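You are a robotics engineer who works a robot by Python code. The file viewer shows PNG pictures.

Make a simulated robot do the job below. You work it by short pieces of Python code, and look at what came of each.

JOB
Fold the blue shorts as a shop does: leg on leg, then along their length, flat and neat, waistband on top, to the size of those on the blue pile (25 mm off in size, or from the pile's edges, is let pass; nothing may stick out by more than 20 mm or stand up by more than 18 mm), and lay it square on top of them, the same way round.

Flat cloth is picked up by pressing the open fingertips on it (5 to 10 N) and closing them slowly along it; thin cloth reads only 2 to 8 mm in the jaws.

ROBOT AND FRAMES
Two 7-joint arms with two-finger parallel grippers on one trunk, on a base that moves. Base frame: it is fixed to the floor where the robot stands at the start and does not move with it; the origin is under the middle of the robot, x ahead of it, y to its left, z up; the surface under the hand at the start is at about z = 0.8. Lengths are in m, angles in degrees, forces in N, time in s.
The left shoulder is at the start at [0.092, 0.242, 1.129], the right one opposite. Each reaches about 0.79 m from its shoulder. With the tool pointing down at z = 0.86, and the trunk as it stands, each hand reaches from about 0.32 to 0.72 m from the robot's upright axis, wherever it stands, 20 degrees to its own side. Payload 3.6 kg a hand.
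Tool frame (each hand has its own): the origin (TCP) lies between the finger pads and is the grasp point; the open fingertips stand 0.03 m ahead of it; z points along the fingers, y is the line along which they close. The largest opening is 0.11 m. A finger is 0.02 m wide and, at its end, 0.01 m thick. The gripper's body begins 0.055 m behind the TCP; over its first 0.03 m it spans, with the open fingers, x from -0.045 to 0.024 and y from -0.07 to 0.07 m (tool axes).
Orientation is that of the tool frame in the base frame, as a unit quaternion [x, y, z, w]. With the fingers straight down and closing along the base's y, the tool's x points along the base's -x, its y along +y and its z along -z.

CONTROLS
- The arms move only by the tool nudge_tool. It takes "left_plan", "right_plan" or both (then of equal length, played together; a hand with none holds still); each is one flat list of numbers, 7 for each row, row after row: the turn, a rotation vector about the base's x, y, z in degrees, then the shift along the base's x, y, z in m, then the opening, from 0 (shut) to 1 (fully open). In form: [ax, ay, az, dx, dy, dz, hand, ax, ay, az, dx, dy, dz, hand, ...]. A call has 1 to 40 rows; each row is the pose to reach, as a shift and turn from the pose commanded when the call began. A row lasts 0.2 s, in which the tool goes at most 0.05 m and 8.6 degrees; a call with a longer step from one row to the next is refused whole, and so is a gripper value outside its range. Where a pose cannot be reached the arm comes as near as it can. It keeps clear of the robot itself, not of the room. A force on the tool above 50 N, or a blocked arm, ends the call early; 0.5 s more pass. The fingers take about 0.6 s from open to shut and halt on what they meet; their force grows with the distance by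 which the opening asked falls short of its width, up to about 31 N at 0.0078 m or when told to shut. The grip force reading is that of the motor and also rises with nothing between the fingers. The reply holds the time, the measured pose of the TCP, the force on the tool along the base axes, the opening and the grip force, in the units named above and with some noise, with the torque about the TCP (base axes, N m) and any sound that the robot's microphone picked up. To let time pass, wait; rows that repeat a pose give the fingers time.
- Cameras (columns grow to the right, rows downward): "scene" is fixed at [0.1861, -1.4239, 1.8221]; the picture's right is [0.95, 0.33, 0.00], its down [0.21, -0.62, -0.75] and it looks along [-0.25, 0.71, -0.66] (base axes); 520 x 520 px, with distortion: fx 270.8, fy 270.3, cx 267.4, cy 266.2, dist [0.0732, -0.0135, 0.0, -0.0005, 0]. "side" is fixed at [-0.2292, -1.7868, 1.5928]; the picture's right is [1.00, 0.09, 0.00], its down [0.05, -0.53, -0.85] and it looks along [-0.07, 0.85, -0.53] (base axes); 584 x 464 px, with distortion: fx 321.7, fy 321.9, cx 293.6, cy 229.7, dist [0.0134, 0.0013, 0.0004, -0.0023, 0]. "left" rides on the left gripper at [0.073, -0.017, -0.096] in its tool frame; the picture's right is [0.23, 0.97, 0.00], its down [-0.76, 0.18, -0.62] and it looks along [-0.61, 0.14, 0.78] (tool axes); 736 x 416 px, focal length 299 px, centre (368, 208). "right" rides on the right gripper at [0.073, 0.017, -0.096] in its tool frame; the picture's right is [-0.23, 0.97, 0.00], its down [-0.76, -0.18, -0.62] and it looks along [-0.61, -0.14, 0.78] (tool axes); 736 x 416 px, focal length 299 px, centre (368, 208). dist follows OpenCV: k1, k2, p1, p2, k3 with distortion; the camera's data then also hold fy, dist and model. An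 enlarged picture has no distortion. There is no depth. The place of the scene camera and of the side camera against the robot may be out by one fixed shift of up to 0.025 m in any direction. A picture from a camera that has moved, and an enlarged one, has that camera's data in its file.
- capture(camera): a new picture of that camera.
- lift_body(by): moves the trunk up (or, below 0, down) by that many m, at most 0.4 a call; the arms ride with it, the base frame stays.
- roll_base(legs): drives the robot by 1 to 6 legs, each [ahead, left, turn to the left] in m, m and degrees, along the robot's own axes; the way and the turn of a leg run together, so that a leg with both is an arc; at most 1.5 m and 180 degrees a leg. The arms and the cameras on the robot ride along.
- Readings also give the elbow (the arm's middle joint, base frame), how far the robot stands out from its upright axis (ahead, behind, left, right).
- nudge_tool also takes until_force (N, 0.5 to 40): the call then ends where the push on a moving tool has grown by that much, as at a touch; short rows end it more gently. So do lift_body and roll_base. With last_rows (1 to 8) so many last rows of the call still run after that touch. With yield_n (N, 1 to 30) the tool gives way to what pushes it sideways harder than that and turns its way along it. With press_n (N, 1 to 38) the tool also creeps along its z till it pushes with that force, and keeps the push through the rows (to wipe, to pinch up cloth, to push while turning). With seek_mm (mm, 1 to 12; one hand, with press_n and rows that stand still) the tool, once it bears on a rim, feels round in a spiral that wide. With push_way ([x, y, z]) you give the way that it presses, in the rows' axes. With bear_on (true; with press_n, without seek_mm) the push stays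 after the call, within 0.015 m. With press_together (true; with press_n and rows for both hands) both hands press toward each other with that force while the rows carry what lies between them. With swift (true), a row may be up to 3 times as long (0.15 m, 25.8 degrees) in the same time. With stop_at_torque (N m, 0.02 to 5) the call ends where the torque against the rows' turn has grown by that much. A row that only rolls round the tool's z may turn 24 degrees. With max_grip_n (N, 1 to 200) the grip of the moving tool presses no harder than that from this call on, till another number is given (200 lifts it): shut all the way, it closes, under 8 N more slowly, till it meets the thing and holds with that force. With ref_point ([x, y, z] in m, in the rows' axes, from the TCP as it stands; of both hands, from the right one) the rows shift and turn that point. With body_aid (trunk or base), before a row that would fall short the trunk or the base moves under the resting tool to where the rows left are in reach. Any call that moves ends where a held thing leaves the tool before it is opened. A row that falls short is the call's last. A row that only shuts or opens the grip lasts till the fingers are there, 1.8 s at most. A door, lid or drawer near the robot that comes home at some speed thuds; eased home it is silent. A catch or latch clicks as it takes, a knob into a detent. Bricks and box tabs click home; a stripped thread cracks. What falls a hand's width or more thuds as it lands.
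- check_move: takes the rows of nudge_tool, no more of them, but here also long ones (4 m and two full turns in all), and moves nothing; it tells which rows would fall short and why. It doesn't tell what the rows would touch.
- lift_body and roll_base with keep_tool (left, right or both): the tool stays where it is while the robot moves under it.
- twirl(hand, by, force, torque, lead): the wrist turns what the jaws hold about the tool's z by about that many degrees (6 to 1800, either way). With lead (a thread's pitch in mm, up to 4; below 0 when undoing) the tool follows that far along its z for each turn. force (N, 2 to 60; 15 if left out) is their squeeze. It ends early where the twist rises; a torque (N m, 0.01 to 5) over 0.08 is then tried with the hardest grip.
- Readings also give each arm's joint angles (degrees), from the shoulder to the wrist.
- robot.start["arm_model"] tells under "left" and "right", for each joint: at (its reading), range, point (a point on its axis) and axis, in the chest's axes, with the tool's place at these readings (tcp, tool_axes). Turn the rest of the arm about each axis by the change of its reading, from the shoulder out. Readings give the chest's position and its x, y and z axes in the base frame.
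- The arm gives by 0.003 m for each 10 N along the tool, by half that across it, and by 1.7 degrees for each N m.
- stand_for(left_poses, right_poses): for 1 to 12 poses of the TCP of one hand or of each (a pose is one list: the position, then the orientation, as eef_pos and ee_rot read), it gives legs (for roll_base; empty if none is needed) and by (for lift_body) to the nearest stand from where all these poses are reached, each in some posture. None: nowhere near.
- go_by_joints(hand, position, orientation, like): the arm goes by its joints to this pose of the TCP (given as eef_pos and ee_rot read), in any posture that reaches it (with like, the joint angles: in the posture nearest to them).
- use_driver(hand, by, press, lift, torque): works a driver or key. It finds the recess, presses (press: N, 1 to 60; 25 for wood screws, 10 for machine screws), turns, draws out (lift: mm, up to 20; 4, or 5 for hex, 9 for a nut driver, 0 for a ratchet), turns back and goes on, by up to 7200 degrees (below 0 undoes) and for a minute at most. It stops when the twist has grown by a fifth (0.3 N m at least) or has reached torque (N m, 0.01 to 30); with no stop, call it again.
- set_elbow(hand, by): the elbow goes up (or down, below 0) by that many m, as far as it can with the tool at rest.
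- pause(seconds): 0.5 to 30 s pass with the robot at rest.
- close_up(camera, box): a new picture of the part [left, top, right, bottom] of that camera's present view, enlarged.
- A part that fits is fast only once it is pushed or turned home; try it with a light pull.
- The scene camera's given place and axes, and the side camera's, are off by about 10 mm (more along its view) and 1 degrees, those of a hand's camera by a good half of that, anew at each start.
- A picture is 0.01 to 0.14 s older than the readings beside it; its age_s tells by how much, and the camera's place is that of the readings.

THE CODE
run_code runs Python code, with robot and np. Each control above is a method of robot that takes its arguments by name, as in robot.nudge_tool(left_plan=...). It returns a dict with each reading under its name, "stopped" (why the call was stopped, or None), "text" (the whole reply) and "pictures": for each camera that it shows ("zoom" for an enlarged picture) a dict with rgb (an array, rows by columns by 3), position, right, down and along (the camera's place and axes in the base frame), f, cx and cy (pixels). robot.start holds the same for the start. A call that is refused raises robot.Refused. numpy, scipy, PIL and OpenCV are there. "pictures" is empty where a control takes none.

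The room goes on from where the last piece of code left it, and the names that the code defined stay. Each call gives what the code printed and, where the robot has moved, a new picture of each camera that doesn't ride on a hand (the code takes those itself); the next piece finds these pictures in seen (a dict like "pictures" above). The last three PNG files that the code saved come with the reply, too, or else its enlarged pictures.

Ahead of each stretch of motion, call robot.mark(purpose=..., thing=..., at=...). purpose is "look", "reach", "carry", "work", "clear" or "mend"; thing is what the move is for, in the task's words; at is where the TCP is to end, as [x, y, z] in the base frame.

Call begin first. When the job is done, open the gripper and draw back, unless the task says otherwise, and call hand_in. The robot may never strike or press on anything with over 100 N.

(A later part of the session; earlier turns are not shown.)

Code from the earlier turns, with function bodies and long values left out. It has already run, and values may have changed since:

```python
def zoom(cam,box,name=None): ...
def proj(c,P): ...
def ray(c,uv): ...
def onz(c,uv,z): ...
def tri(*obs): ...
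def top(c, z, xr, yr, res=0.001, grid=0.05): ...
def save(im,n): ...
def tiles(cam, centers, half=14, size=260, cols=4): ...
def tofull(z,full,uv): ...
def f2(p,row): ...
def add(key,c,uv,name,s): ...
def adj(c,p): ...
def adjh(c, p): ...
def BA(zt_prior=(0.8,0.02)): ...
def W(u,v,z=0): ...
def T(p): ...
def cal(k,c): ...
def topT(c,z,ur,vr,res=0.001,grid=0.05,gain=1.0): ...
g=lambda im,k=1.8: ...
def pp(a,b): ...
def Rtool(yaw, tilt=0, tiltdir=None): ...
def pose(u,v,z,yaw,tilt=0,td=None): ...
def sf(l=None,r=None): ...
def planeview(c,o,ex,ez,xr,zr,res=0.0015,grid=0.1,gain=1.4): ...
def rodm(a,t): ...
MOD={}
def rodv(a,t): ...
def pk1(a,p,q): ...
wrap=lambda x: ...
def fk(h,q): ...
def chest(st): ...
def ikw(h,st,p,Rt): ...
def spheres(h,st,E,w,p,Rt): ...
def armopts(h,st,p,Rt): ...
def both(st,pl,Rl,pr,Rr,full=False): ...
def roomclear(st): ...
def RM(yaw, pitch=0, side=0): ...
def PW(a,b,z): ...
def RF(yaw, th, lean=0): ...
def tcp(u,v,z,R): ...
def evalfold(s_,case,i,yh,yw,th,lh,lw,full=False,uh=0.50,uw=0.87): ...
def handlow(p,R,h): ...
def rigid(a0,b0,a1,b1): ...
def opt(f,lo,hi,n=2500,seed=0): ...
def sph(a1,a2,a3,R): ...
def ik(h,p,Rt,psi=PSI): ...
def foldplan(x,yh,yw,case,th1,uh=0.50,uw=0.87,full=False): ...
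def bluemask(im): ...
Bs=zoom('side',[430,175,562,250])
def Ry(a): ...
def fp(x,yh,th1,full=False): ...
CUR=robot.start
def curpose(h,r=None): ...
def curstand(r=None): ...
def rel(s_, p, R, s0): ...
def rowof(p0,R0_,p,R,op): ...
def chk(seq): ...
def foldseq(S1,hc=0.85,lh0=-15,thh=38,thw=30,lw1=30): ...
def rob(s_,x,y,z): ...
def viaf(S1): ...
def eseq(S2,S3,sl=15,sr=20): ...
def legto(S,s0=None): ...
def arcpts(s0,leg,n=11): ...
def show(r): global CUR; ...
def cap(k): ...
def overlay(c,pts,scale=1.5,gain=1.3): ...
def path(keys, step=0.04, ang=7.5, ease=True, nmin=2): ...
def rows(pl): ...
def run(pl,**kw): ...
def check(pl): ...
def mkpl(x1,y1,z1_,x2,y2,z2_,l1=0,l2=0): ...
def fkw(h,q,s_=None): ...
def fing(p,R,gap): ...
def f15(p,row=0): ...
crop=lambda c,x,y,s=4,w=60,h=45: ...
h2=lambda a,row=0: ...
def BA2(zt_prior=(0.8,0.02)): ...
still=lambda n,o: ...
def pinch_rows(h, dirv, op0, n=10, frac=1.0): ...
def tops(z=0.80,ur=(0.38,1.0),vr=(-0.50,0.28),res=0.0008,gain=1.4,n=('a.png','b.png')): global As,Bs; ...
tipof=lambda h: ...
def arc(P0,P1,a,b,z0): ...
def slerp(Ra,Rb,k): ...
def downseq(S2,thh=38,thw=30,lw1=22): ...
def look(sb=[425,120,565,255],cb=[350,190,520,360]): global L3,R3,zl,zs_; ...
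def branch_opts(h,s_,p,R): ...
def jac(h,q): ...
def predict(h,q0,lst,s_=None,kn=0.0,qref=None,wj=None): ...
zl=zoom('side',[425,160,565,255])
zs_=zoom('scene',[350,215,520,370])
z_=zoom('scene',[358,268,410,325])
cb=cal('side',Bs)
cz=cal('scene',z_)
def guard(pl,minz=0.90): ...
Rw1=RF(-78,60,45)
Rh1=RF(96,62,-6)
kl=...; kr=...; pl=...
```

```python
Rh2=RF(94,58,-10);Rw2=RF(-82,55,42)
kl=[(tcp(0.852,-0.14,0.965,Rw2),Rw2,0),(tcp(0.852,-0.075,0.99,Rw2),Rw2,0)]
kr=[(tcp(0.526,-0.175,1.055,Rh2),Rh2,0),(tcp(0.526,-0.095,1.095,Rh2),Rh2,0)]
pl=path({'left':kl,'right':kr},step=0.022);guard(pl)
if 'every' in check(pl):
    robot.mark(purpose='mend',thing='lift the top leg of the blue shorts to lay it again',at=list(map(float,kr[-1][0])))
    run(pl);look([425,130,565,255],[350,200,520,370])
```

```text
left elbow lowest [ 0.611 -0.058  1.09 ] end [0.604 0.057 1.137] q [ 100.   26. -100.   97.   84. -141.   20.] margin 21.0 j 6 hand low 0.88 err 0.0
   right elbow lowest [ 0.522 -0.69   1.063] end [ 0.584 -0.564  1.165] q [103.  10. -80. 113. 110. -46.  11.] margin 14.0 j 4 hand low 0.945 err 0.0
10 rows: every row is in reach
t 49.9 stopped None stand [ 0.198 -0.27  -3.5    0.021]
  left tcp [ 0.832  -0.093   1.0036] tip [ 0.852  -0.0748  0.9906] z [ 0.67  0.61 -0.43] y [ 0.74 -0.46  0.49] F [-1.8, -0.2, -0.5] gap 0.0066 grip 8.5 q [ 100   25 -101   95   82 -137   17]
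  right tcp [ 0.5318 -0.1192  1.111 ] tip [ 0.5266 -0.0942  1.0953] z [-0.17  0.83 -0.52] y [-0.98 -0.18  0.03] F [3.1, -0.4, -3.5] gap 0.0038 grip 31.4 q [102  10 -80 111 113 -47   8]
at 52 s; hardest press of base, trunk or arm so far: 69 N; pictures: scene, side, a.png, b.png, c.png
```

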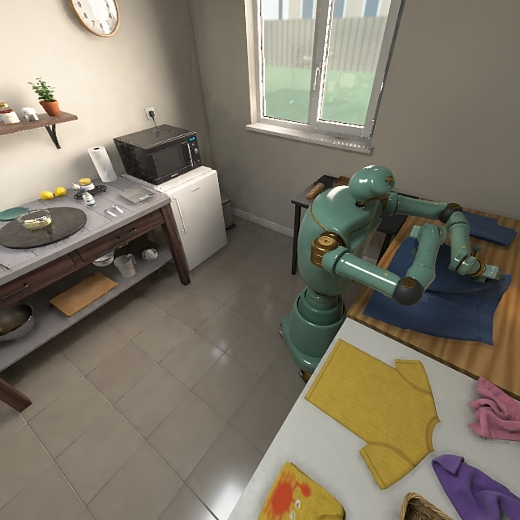

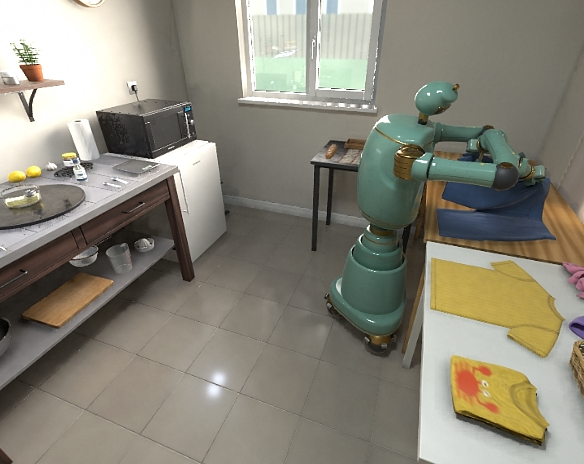

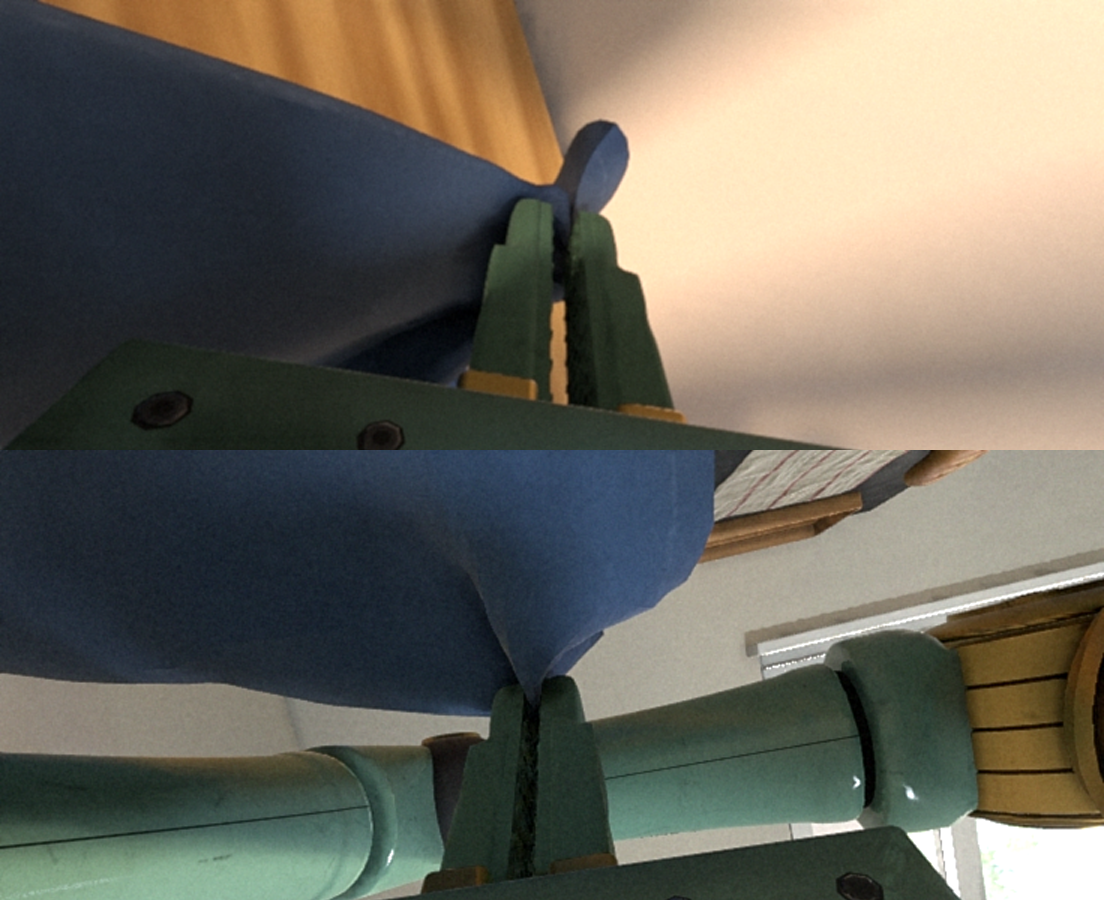

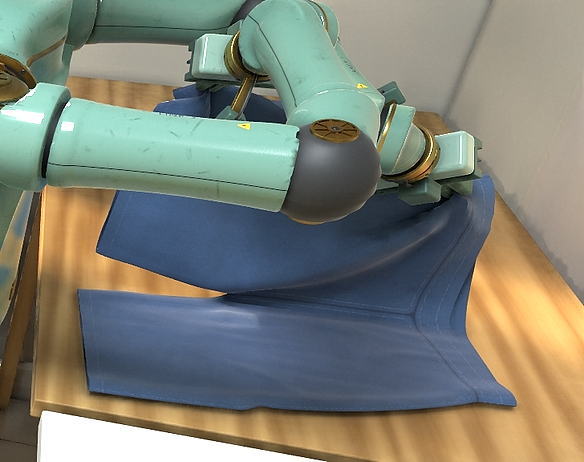

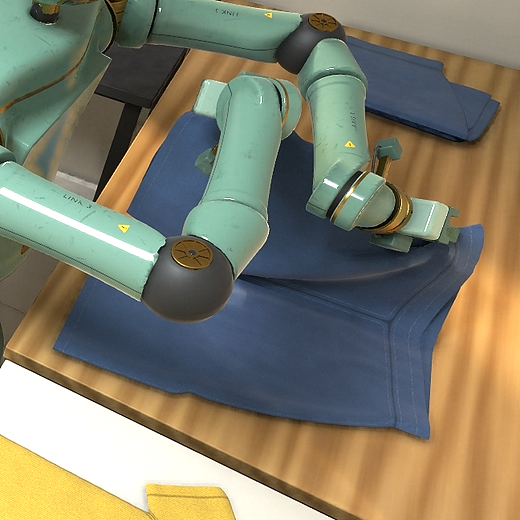

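```python
def t2(b_,s_,n=''):
    p,e=tri((cal('side',zl),b_),(cal('scene',zs_),s_));print(n,T(p).round(3),round(e[0],4));return T(p)
t2((96,251),(124,222),'top inner corner')
t2((88,391),(55,348),'low outer corner');t2((515,405),(428,439),'low waist corner');t2((414,318),(389,321),'junction');t2((222,295),(237,278),'crotch')
print(T(onz(cal('side',zl),(78,290),0.80)))
```

```text
top inner corner [ 0.457 -0.148  0.863] 0.0048
low outer corner [ 0.457 -0.409  0.795] 0.0007
low waist corner [ 0.934 -0.275  0.802] 0.0003
junction [ 0.865 -0.074  0.804] 0.0029
crotch [ 0.64  -0.096  0.8  ] 0.0101
[ 0.4444 -0.1399  0.8   ]
at 52 s; hardest press of base, trunk or arm so far: 69 N; pictures: none, as the robot has not moved
```

```python
kl=[(tcp(0.850,-0.092,0.968,Rw2),Rw2,0)]
kr=[(tcp(0.524,-0.085,1.04,Rh2),Rh2,0)]
pl=path({'left':kl,'right':kr},step=0.015);guard(pl)
if 'every' in check(pl):
    robot.mark(purpose='work',thing='fold the blue shorts leg on leg',at=list(map(float,kr[-1][0])))
    run(pl);look([425,150,565,255],[350,215,520,370])
```

```text
left elbow lowest [0.608 0.039 1.129] end [0.608 0.039 1.129] q [  99.   22. -102.   94.   83. -140.   22.] margin 24.0 j 6 hand low 0.936 err 0.0
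   right elbow lowest [ 0.585 -0.556  1.13 ] end [ 0.585 -0.556  1.13 ] q [ 97.   9. -85. 113. 101. -43.  11.] margin 31.0 j 4 hand low 1.015 err 0.0
5 rows: every row is in reach
t 54.5 stopped None stand [ 0.198 -0.27  -3.5    0.02 ]
  left tcp [ 0.8294 -0.1103  0.9795] tip [ 0.8496 -0.092   0.9667] z [ 0.67  0.61 -0.43] y [ 0.73 -0.46  0.5 ] F [-0.2, -0.4, -0.8] gap 0.0066 grip 8.9 q [  98   22 -102   92   81 -137   20]
  right tcp [ 0.5281 -0.1104  1.0555] tip [ 0.5228 -0.0854  1.0399] z [-0.18  0.84 -0.52] y [-0.98 -0.19  0.03] F [1.3, 0.0, -2.4] gap 0.0038 grip 30.7 q [ 97   9 -86 111 104 -42   7]
at 55 s; hardest press of base, trunk or arm so far: 69 N; pictures: scene, side, a.png, b.png, c.png
```

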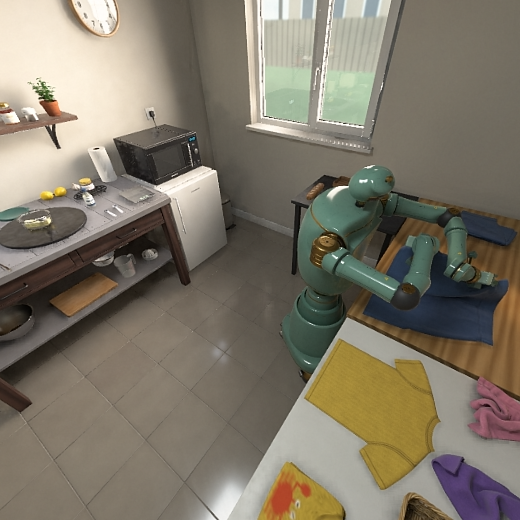

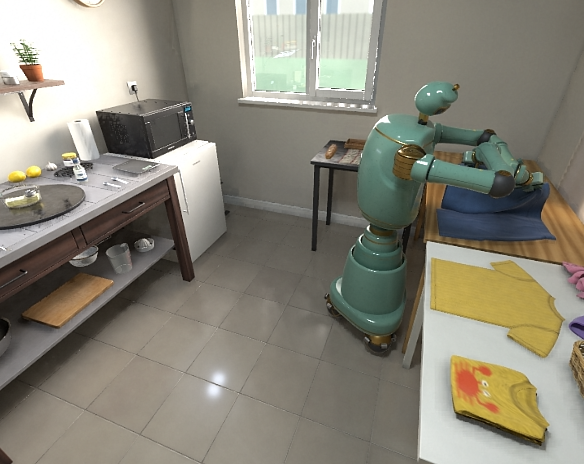

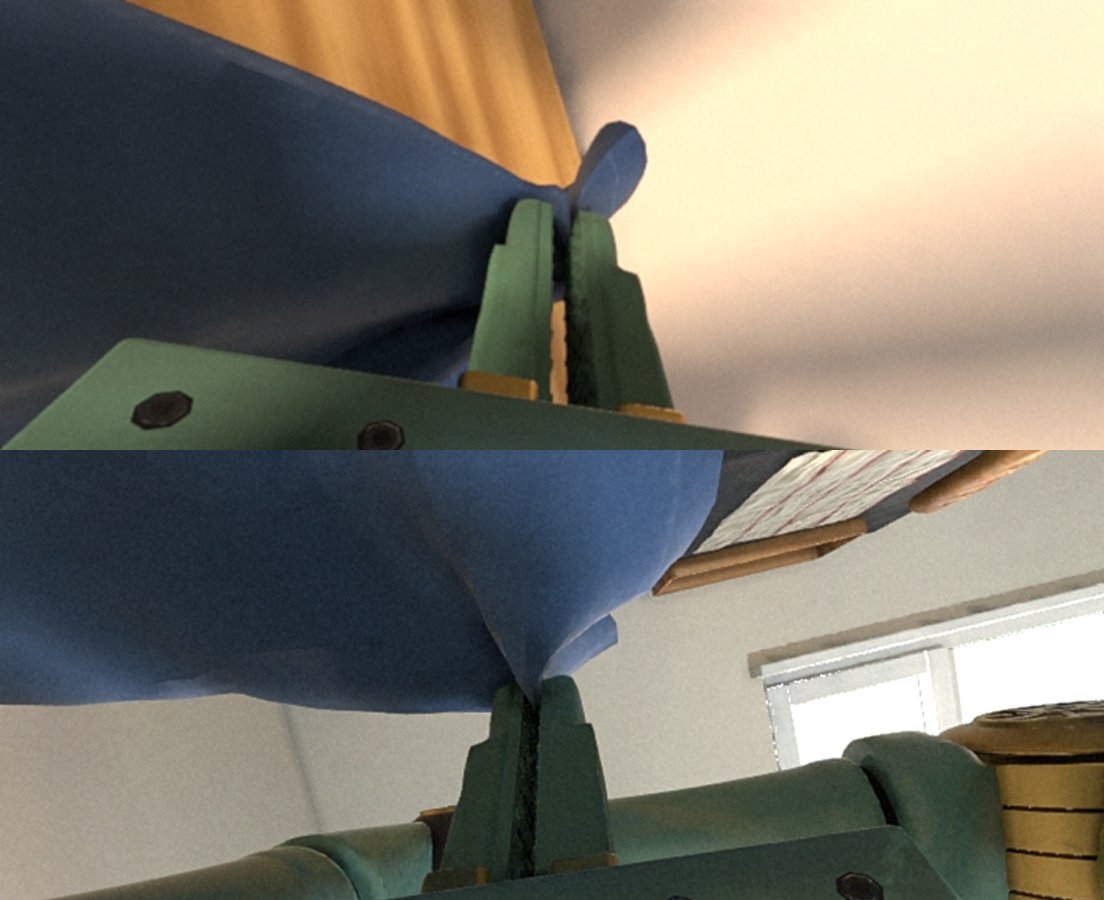

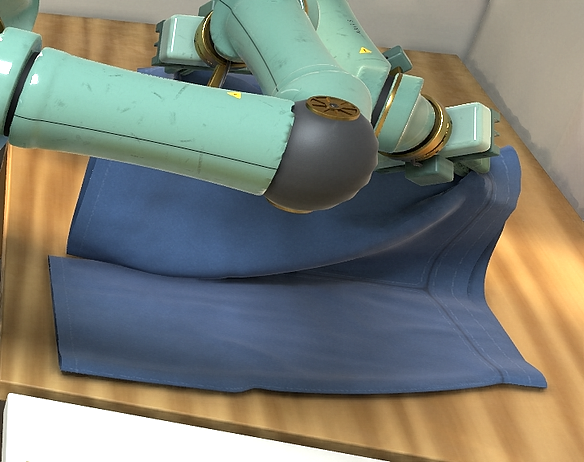

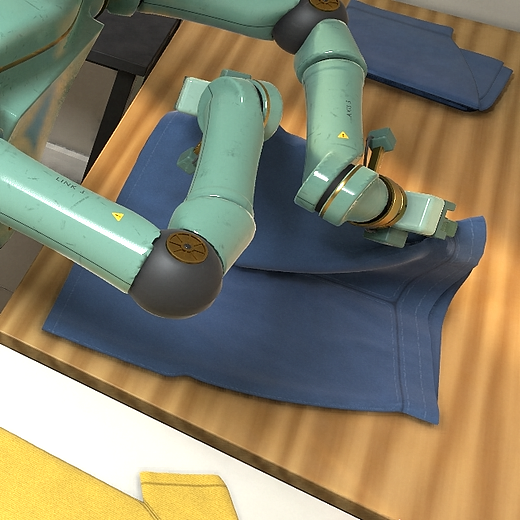

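```python
print([T(onz(cal('side',zl),(66,254),z)).round(3) for z in(0.80,0.81,0.82,0.83)],T(onz(cal('side',zl),(48,256),0.80)))
Rh3=RF(95,60,-8);Rw3=RF(-80,60,45)
kl=[(tcp(0.850,-0.12,0.94,Rw3),Rw3,0),(tcp(0.850,-0.155,0.915,Rw3),Rw3,0)]
kr=[(tcp(0.524,-0.115,0.985,Rh3),Rh3,0),(tcp(0.524,-0.195,0.94,Rh3),Rh3,0)]
pl=path({'left':kl,'right':kr},step=0.018);guard(pl)
if 'every' in check(pl):
    robot.mark(purpose='work',thing='fold the blue shorts leg on leg',at=list(map(float,kr[-1][0])))
    run(pl);look([425,150,565,255],[350,215,520,370])
```

```text
[array([ 0.465, -0.127,  0.8  ]), array([ 0.462, -0.148,  0.81 ]), array([ 0.46 , -0.169,  0.82 ]), array([ 0.457, -0.19 ,  0.83 ])] [ 0.4436 -0.1402  0.8   ]
   left elbow lowest [ 0.612 -0.03   1.09 ] end [ 0.612 -0.03   1.09 ] q [  92.    9. -106.   82.   77. -139.   25.] margin 23.0 j 6 hand low 0.875 err 0.0
   right elbow lowest [ 0.534 -0.672  1.066] end [ 0.534 -0.672  1.066] q [ 85.  32. -93. 126.  94. -34.  -8.] margin 18.0 j 4 hand low 0.91 err 0.0
10 rows: every row is in reach
t 57.2 stopped None stand [ 0.198 -0.27  -3.5    0.02 ]
  left tcp [ 0.8289 -0.174   0.9258] tip [ 0.8501 -0.1556  0.9153] z [ 0.71  0.61 -0.35] y [ 0.69 -0.52  0.5 ] F [0.0, -0.4, -1.0] gap 0.0066 grip 8.8 q [  91    9 -106   80   74 -136   22]
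  right tcp [ 0.5281 -0.2213  0.9556] tip [ 0.5239 -0.1956  0.9408] z [-0.14  0.86 -0.49] y [-0.99 -0.16 -0.  ] F [1.3, 0.3, -2.1] gap 0.0038 grip 31.0 q [ 82  32 -92 124  98 -36 -11]
at 58 s; hardest press of base, trunk or arm so far: 69 N; pictures: scene, side, a.png, b.png, c.png
```

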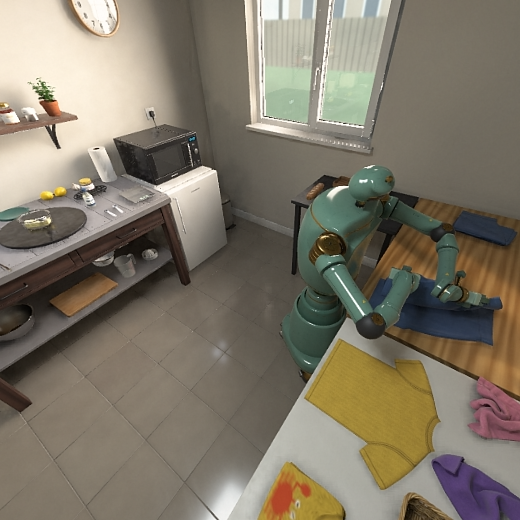

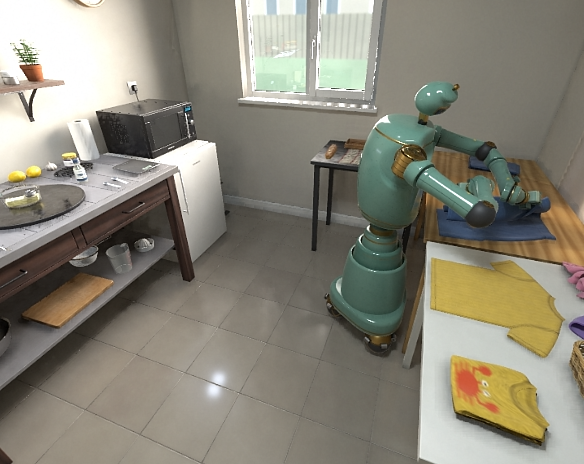

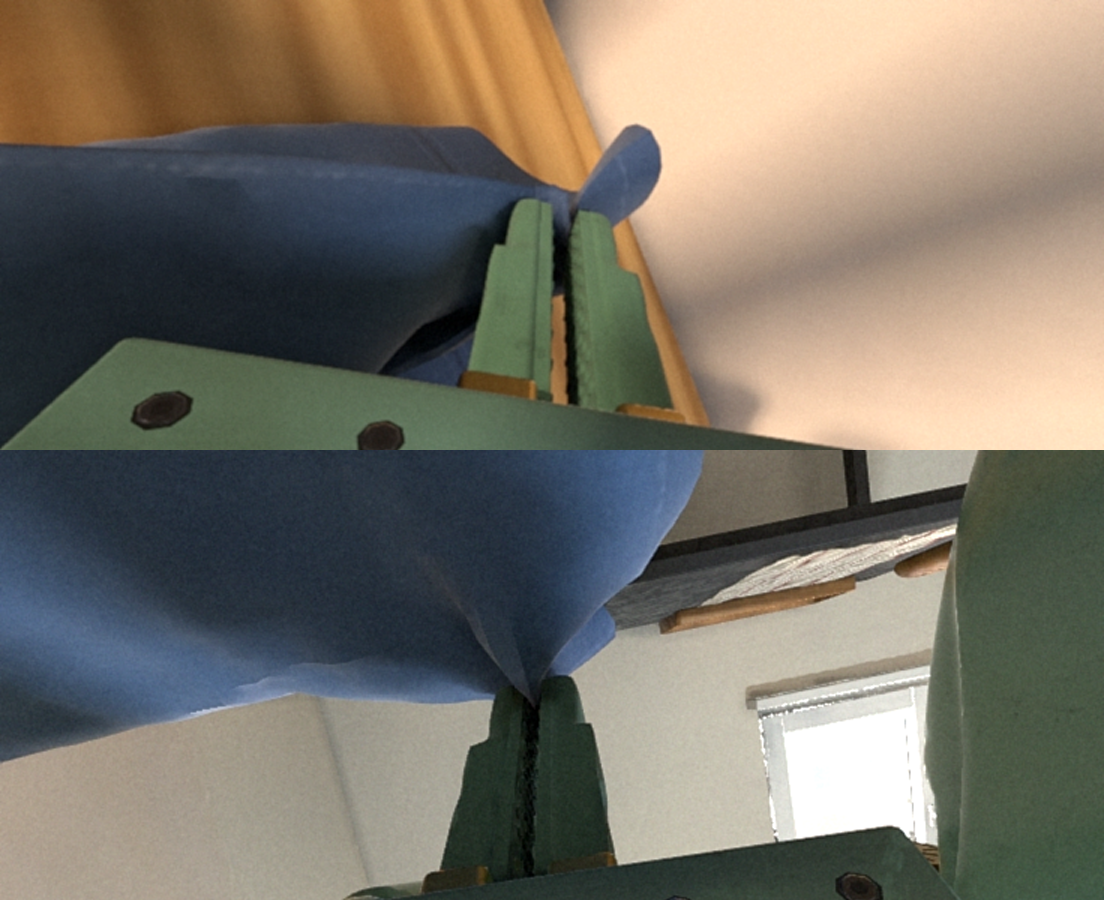

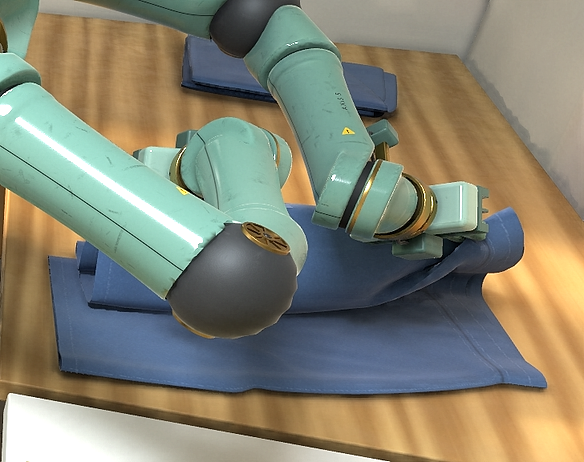

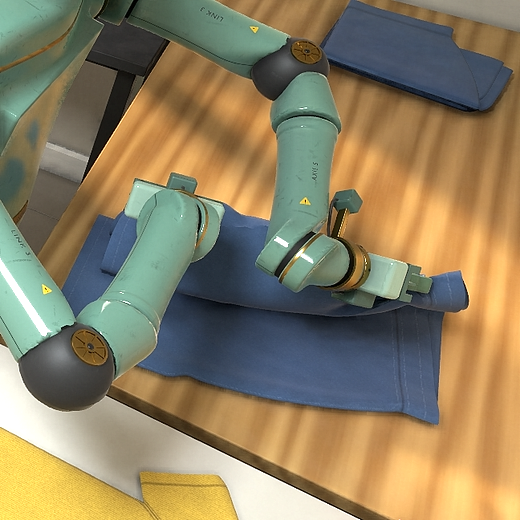

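```python
print([T(onz(cal('side',zl),(76,242),z)).round(3) for z in(0.80,0.81,0.82,0.83,0.84)]);t2((86,305),(102,268),'belly')
Rh4=RF(96,56,-6);Rw4=RF(-78,60,45)
kl=[(tcp(0.851,-0.205,0.888,Rw4),Rw4,0)]
kr=[(tcp(0.524,-0.295,0.885,Rh4),Rh4,0)]
pl=path({'left':kl,'right':kr},step=0.018);guard(pl)
if 'every' in check(pl):
    robot.mark(purpose='work',thing='fold the blue shorts leg on leg',at=list(map(float,kr[-1][0])))
    run(pl);look([425,160,565,255],[350,225,520,370])
```

```text
[array([ 0.477, -0.087,  0.8  ]), array([ 0.474, -0.109,  0.81 ]), array([ 0.472, -0.131,  0.82 ]), array([ 0.469, -0.152,  0.83 ]), array([ 0.466, -0.174,  0.84 ])]
belly [ 0.487 -0.244  0.794] 0.0003
   left elbow lowest [ 0.602 -0.085  1.067] end [ 0.602 -0.085  1.067] q [  88.   -1. -106.   68.   72. -135.   24.] margin 22.0 j 2 hand low 0.846 err 0.0
   right elbow lowest [ 0.478 -0.736  1.055] end [ 0.463 -0.749  1.056] q [ 77.  50. -94. 129. 104. -37. -30.] margin 15.0 j 4 hand low 0.865 err 0.0
8 rows: every row is in reach
t 59.6 stopped None stand [ 0.198 -0.27  -3.5    0.02 ]
  left tcp [ 0.8292 -0.2228  0.8985] tip [ 0.8504 -0.2044  0.8878] z [ 0.71  0.61 -0.36] y [ 0.69 -0.49  0.52] F [-2.0, -0.6, -1.1] gap 0.0066 grip 9.2 q [  87   -1 -106   66   71 -132   21]
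  right tcp [ 0.5274 -0.3191  0.9022] tip [ 0.5243 -0.2944  0.8855] z [-0.1   0.82 -0.56] y [-0.99 -0.14 -0.03] F [3.4, 0.0, -1.8] gap 0.0038 grip 31.2 q [ 76  49 -92 128 106 -39 -31]
at 60 s; hardest press of base, trunk or arm so far: 69 N; pictures: scene, side, a.png, b.png, c.png
```

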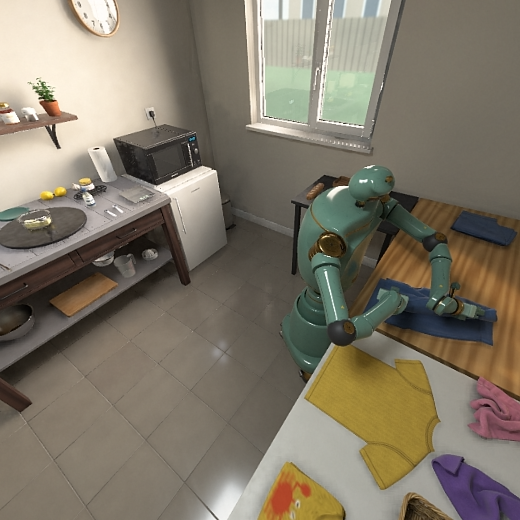

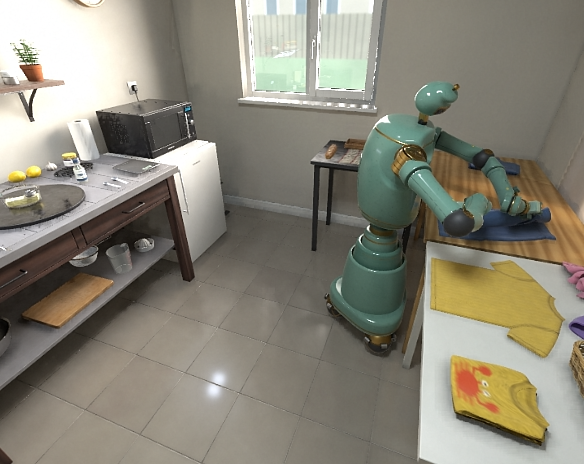

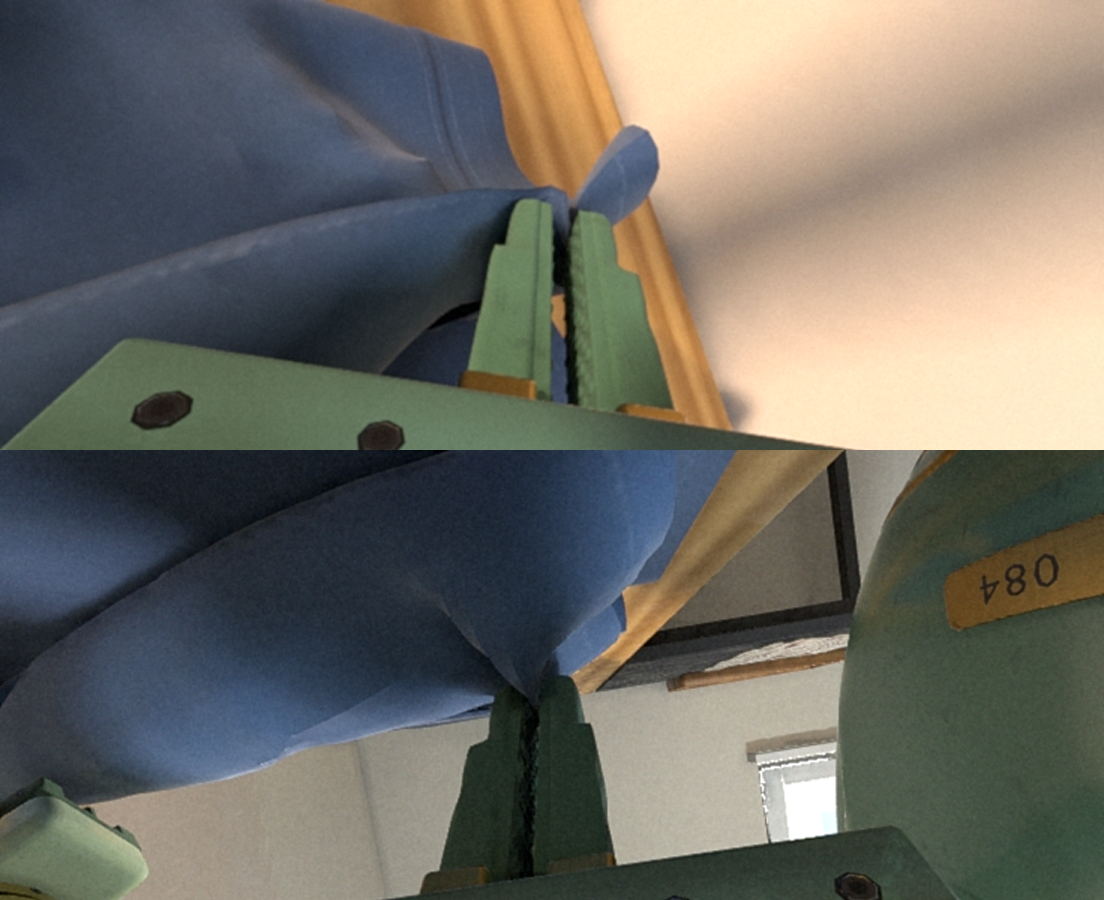

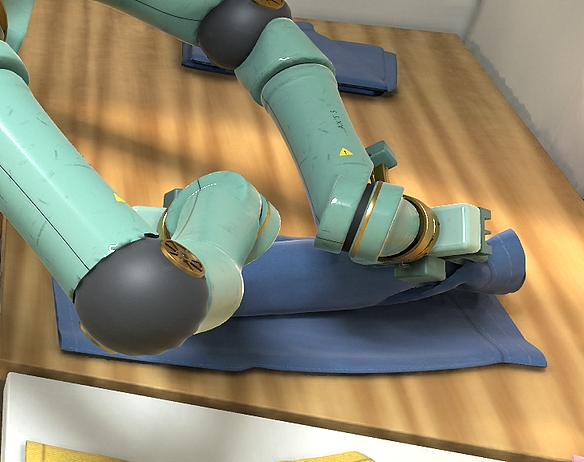

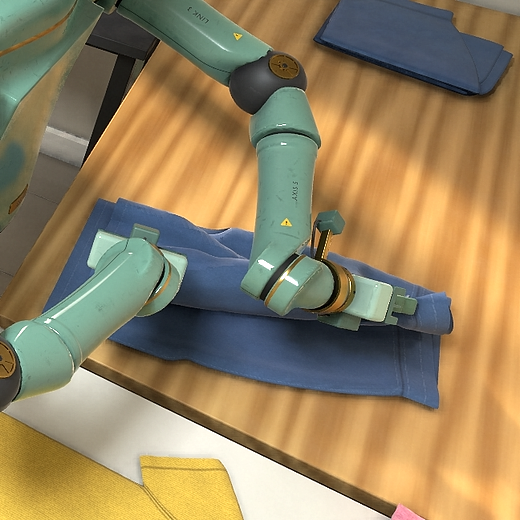

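```python
pL,RL=curpose('left');pR,RR=curpose('right')
Rw5=RF(-80,40,42);Rh5=RF(94,35,-6)
kl=[(pL+W(-0.003,-0.006,0.002),RL,0.4),(pL+W(-0.025,-0.05,0.035),slerp(RL,Rw5,0.3),0.45),(pL+W(-0.04,-0.075,0.11),Rw5,0.5)]
kr=[(pR+W(0,-0.008,0.002),RR,0.4),(pR+W(0.0,-0.07,0.04),slerp(RR,Rh5,0.2),0.45),(pR+W(0.01,-0.11,0.12),Rh5,0.5)]
pl=path({'left':kl,'right':kr},step=0.02)
pl={h:[(curpose(h)[0],curpose(h)[1],0.35)]+[(p,R,max(o,0.38)) for p,R,o in pl[h]] for h in pl}
guard(pl)
if 'every' in check(pl):
    robot.mark(purpose='clear',thing='the blue shorts',at=list(map(float,kr[-1][0])))
    run(pl);look([425,160,565,255],[350,225,520,370])
```

```text
left elbow lowest [ 0.601 -0.089  1.064] end [ 0.608 -0.104  1.12 ] q [  96.   -4.  -89.   77.   97. -153.   41.] margin 11.0 j 6 hand low 0.847 err 0.0
   right elbow lowest [ 0.462 -0.749  1.052] end [ 0.422 -0.793  1.159] q [105.  64. -87. 135. 136. -75. -11.] margin 8.0 j 4 hand low 0.866 err 0.0
11 rows: every row is in reach
t 62.8 stopped None stand [ 0.198 -0.27  -3.5    0.02 ]
  left tcp [ 0.7894 -0.2983  1.0091] tip [ 0.8093 -0.2839  0.9919] z [ 0.66  0.48 -0.57] y [ 0.74 -0.29  0.61] F [0.6, -0.6, -0.8] gap 0.0556 grip 0.0 q [  98   -4  -93   75   96 -145   36]
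  right tcp [ 0.5371 -0.4298  1.0221] tip [ 0.534  -0.4128  0.9976] z [-0.1   0.57 -0.82] y [-0.99 -0.12  0.05] F [1.1, 0.1, -1.2] gap 0.0546 grip 0.0 q [104  62 -88 133 137 -75 -12]
at 63 s; hardest press of base, trunk or arm so far: 69 N; pictures: scene, side, a.png, b.png, c.png
```

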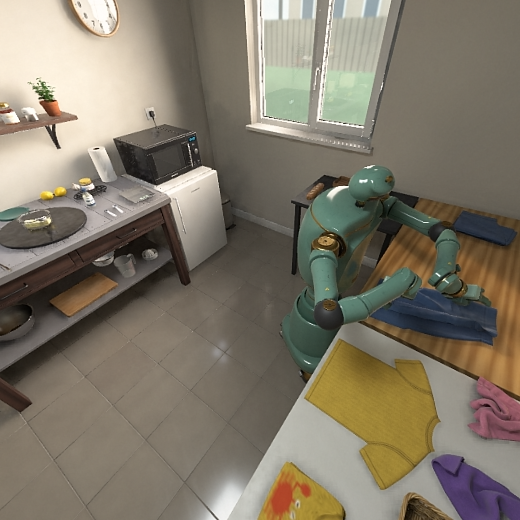

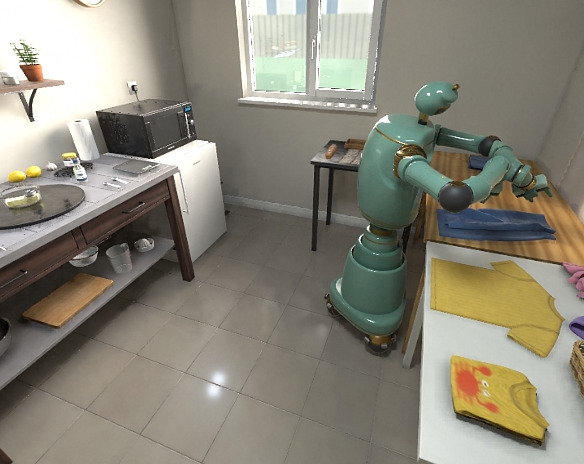

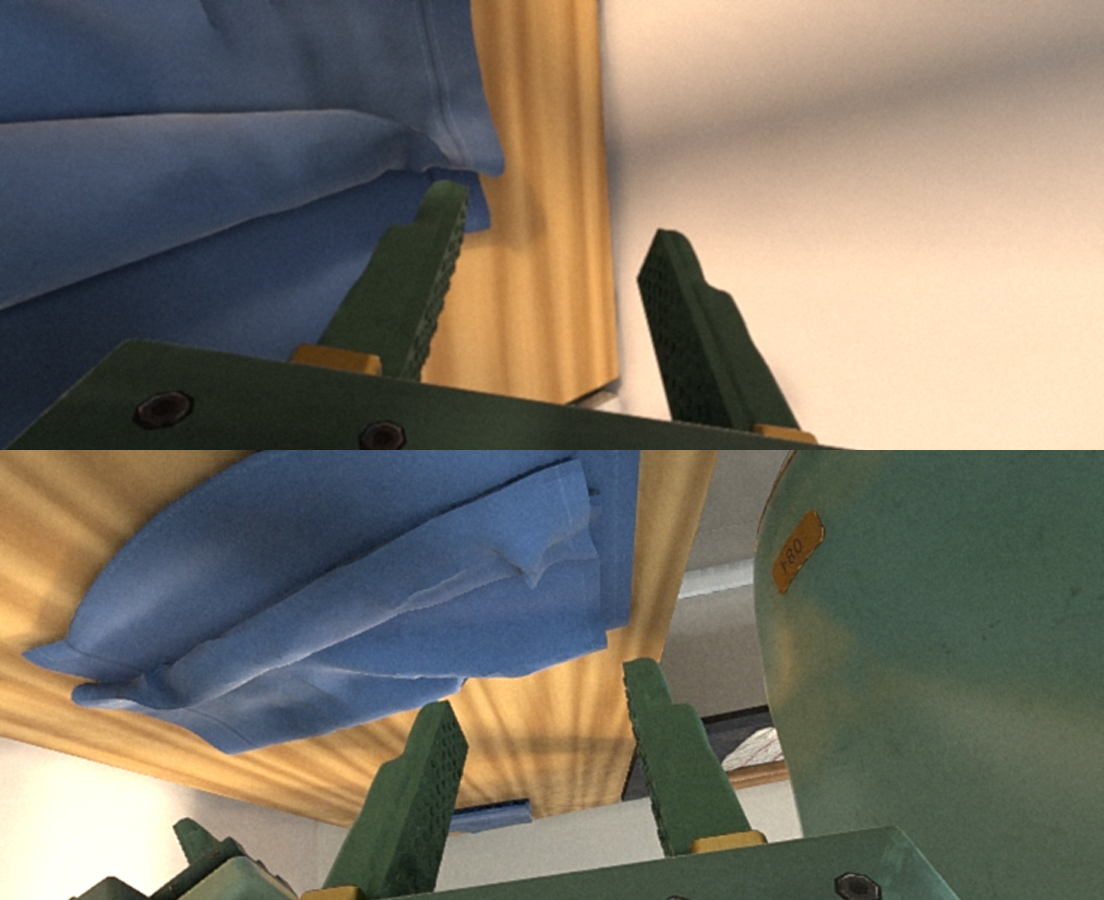

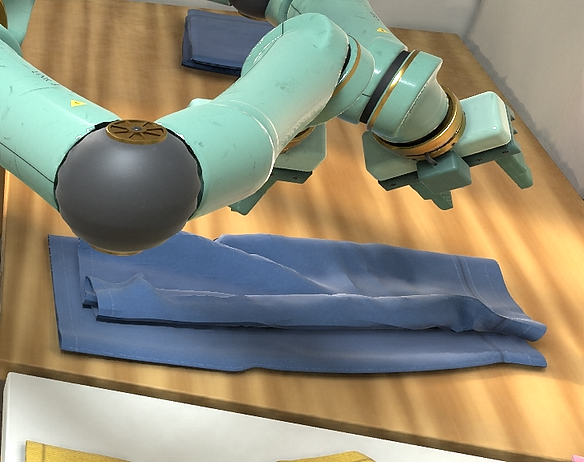

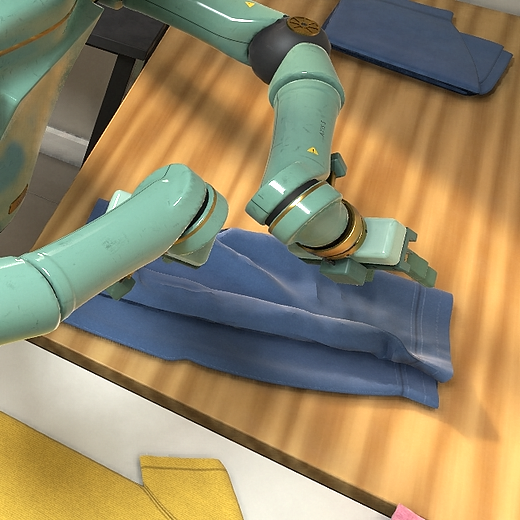

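```python
ur=(0.40,0.98);vr=(-0.46,-0.02)
Bz=zoom('side',[432,200,562,248]);Az=zoom('scene',[358,268,503,352])
save(np.hstack([topT(cal('side',Bz),0.815,ur,vr,0.0008,gain=1.5),topT(cal('scene',Az),0.815,ur,vr,0.0008,gain=1.7)]),'a.png')
Rz_=zoom('right',[0,0,440,230]);Lz_=zoom('left',[0,0,360,230])
save(np.hstack([topT(cal('right',Rz_),0.815,ur,vr,0.0008,gain=1.4),topT(cal('left',Lz_),0.815,ur,vr,0.0008,gain=1.7)]),'b.png')
z1_=zoom('side',[432,205,497,245]);z2_=zoom('side',[495,205,560,245])
save(np.vstack([g(Rz_['rgb'],1.4),np.pad(g(z1_['rgb'],1.6)[60:400],((0,0),(0,736-584),(0,0))),np.pad(g(z2_['rgb'],1.6)[60:400],((0,0),(0,736-584),(0,0)))]),'c.png');print(Rz_['rgb'].shape)
```

```text
(416, 736, 3)
at 63 s; hardest press of base, trunk or arm so far: 69 N; pictures: a.png, b.png, c.png
```

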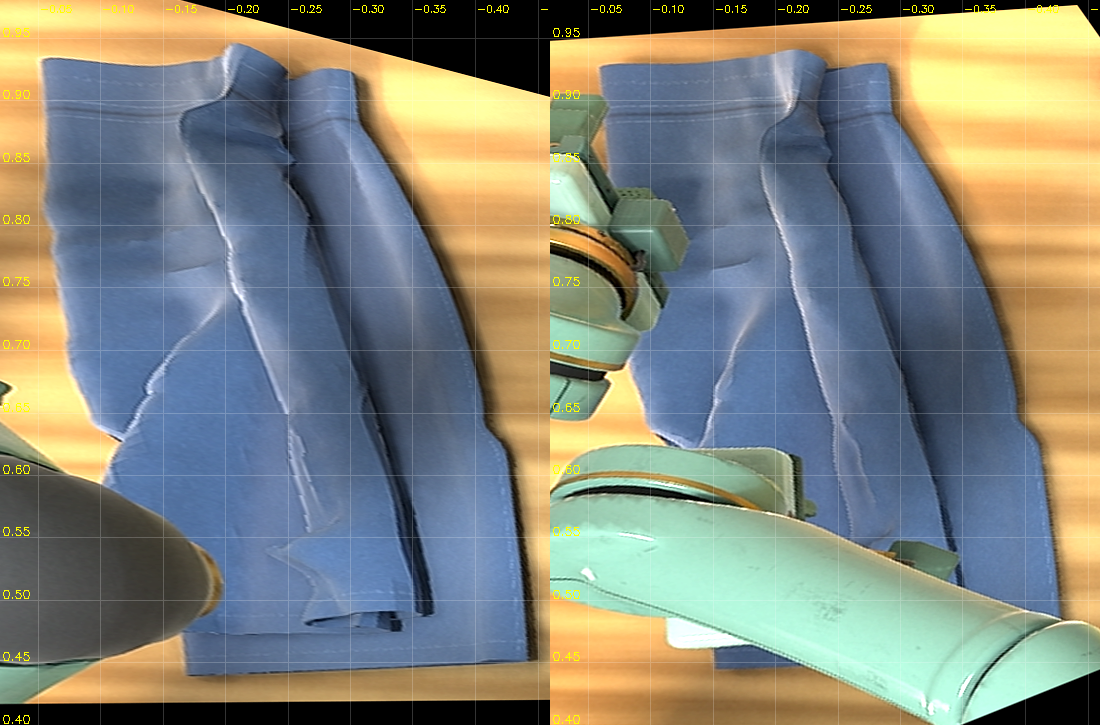

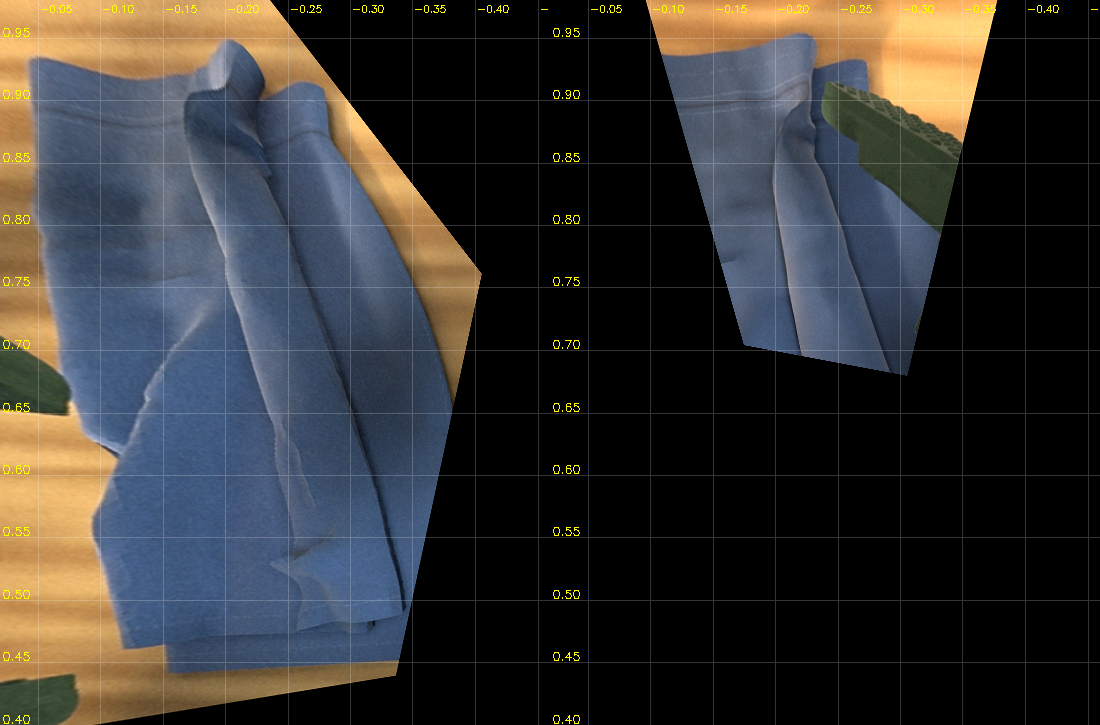

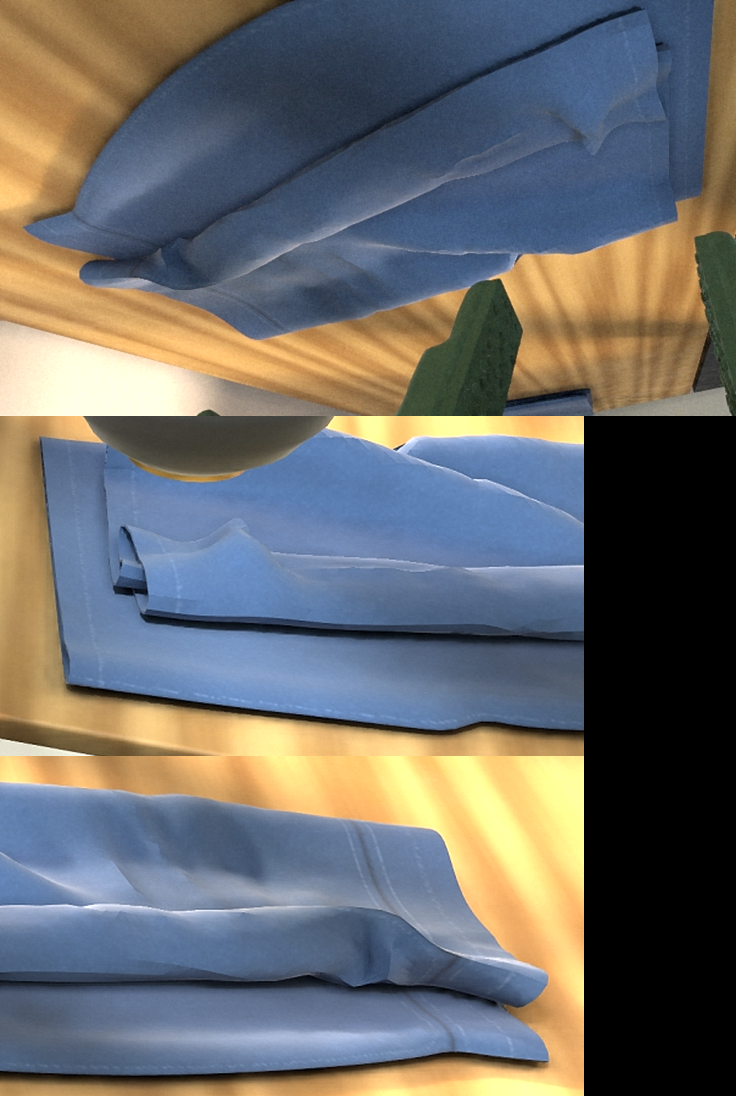

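```python
z1_=zoom('left',[0,40,180,180]);z2_=zoom('left',[170,40,350,180])
save(np.vstack([g(z1_['rgb'],2.0),g(z2_['rgb'],2.0)]),'a.png')
z3_=zoom('right',[240,0,420,130]);z4_=zoom('right',[20,70,250,200])
save(np.vstack([g(z3_['rgb'],1.5),g(z4_['rgb'],1.6)]),'b.png')
z5_=zoom('scene',[385,290,445,335]);z6_=zoom('scene',[440,295,500,345])
save(np.hstack([g(z5_['rgb'],2.0),g(z6_['rgb'],2.0)]),'c.png')
```

```text
at 63 s; hardest press of base, trunk or arm so far: 69 N; pictures: a.png, b.png, c.png
```

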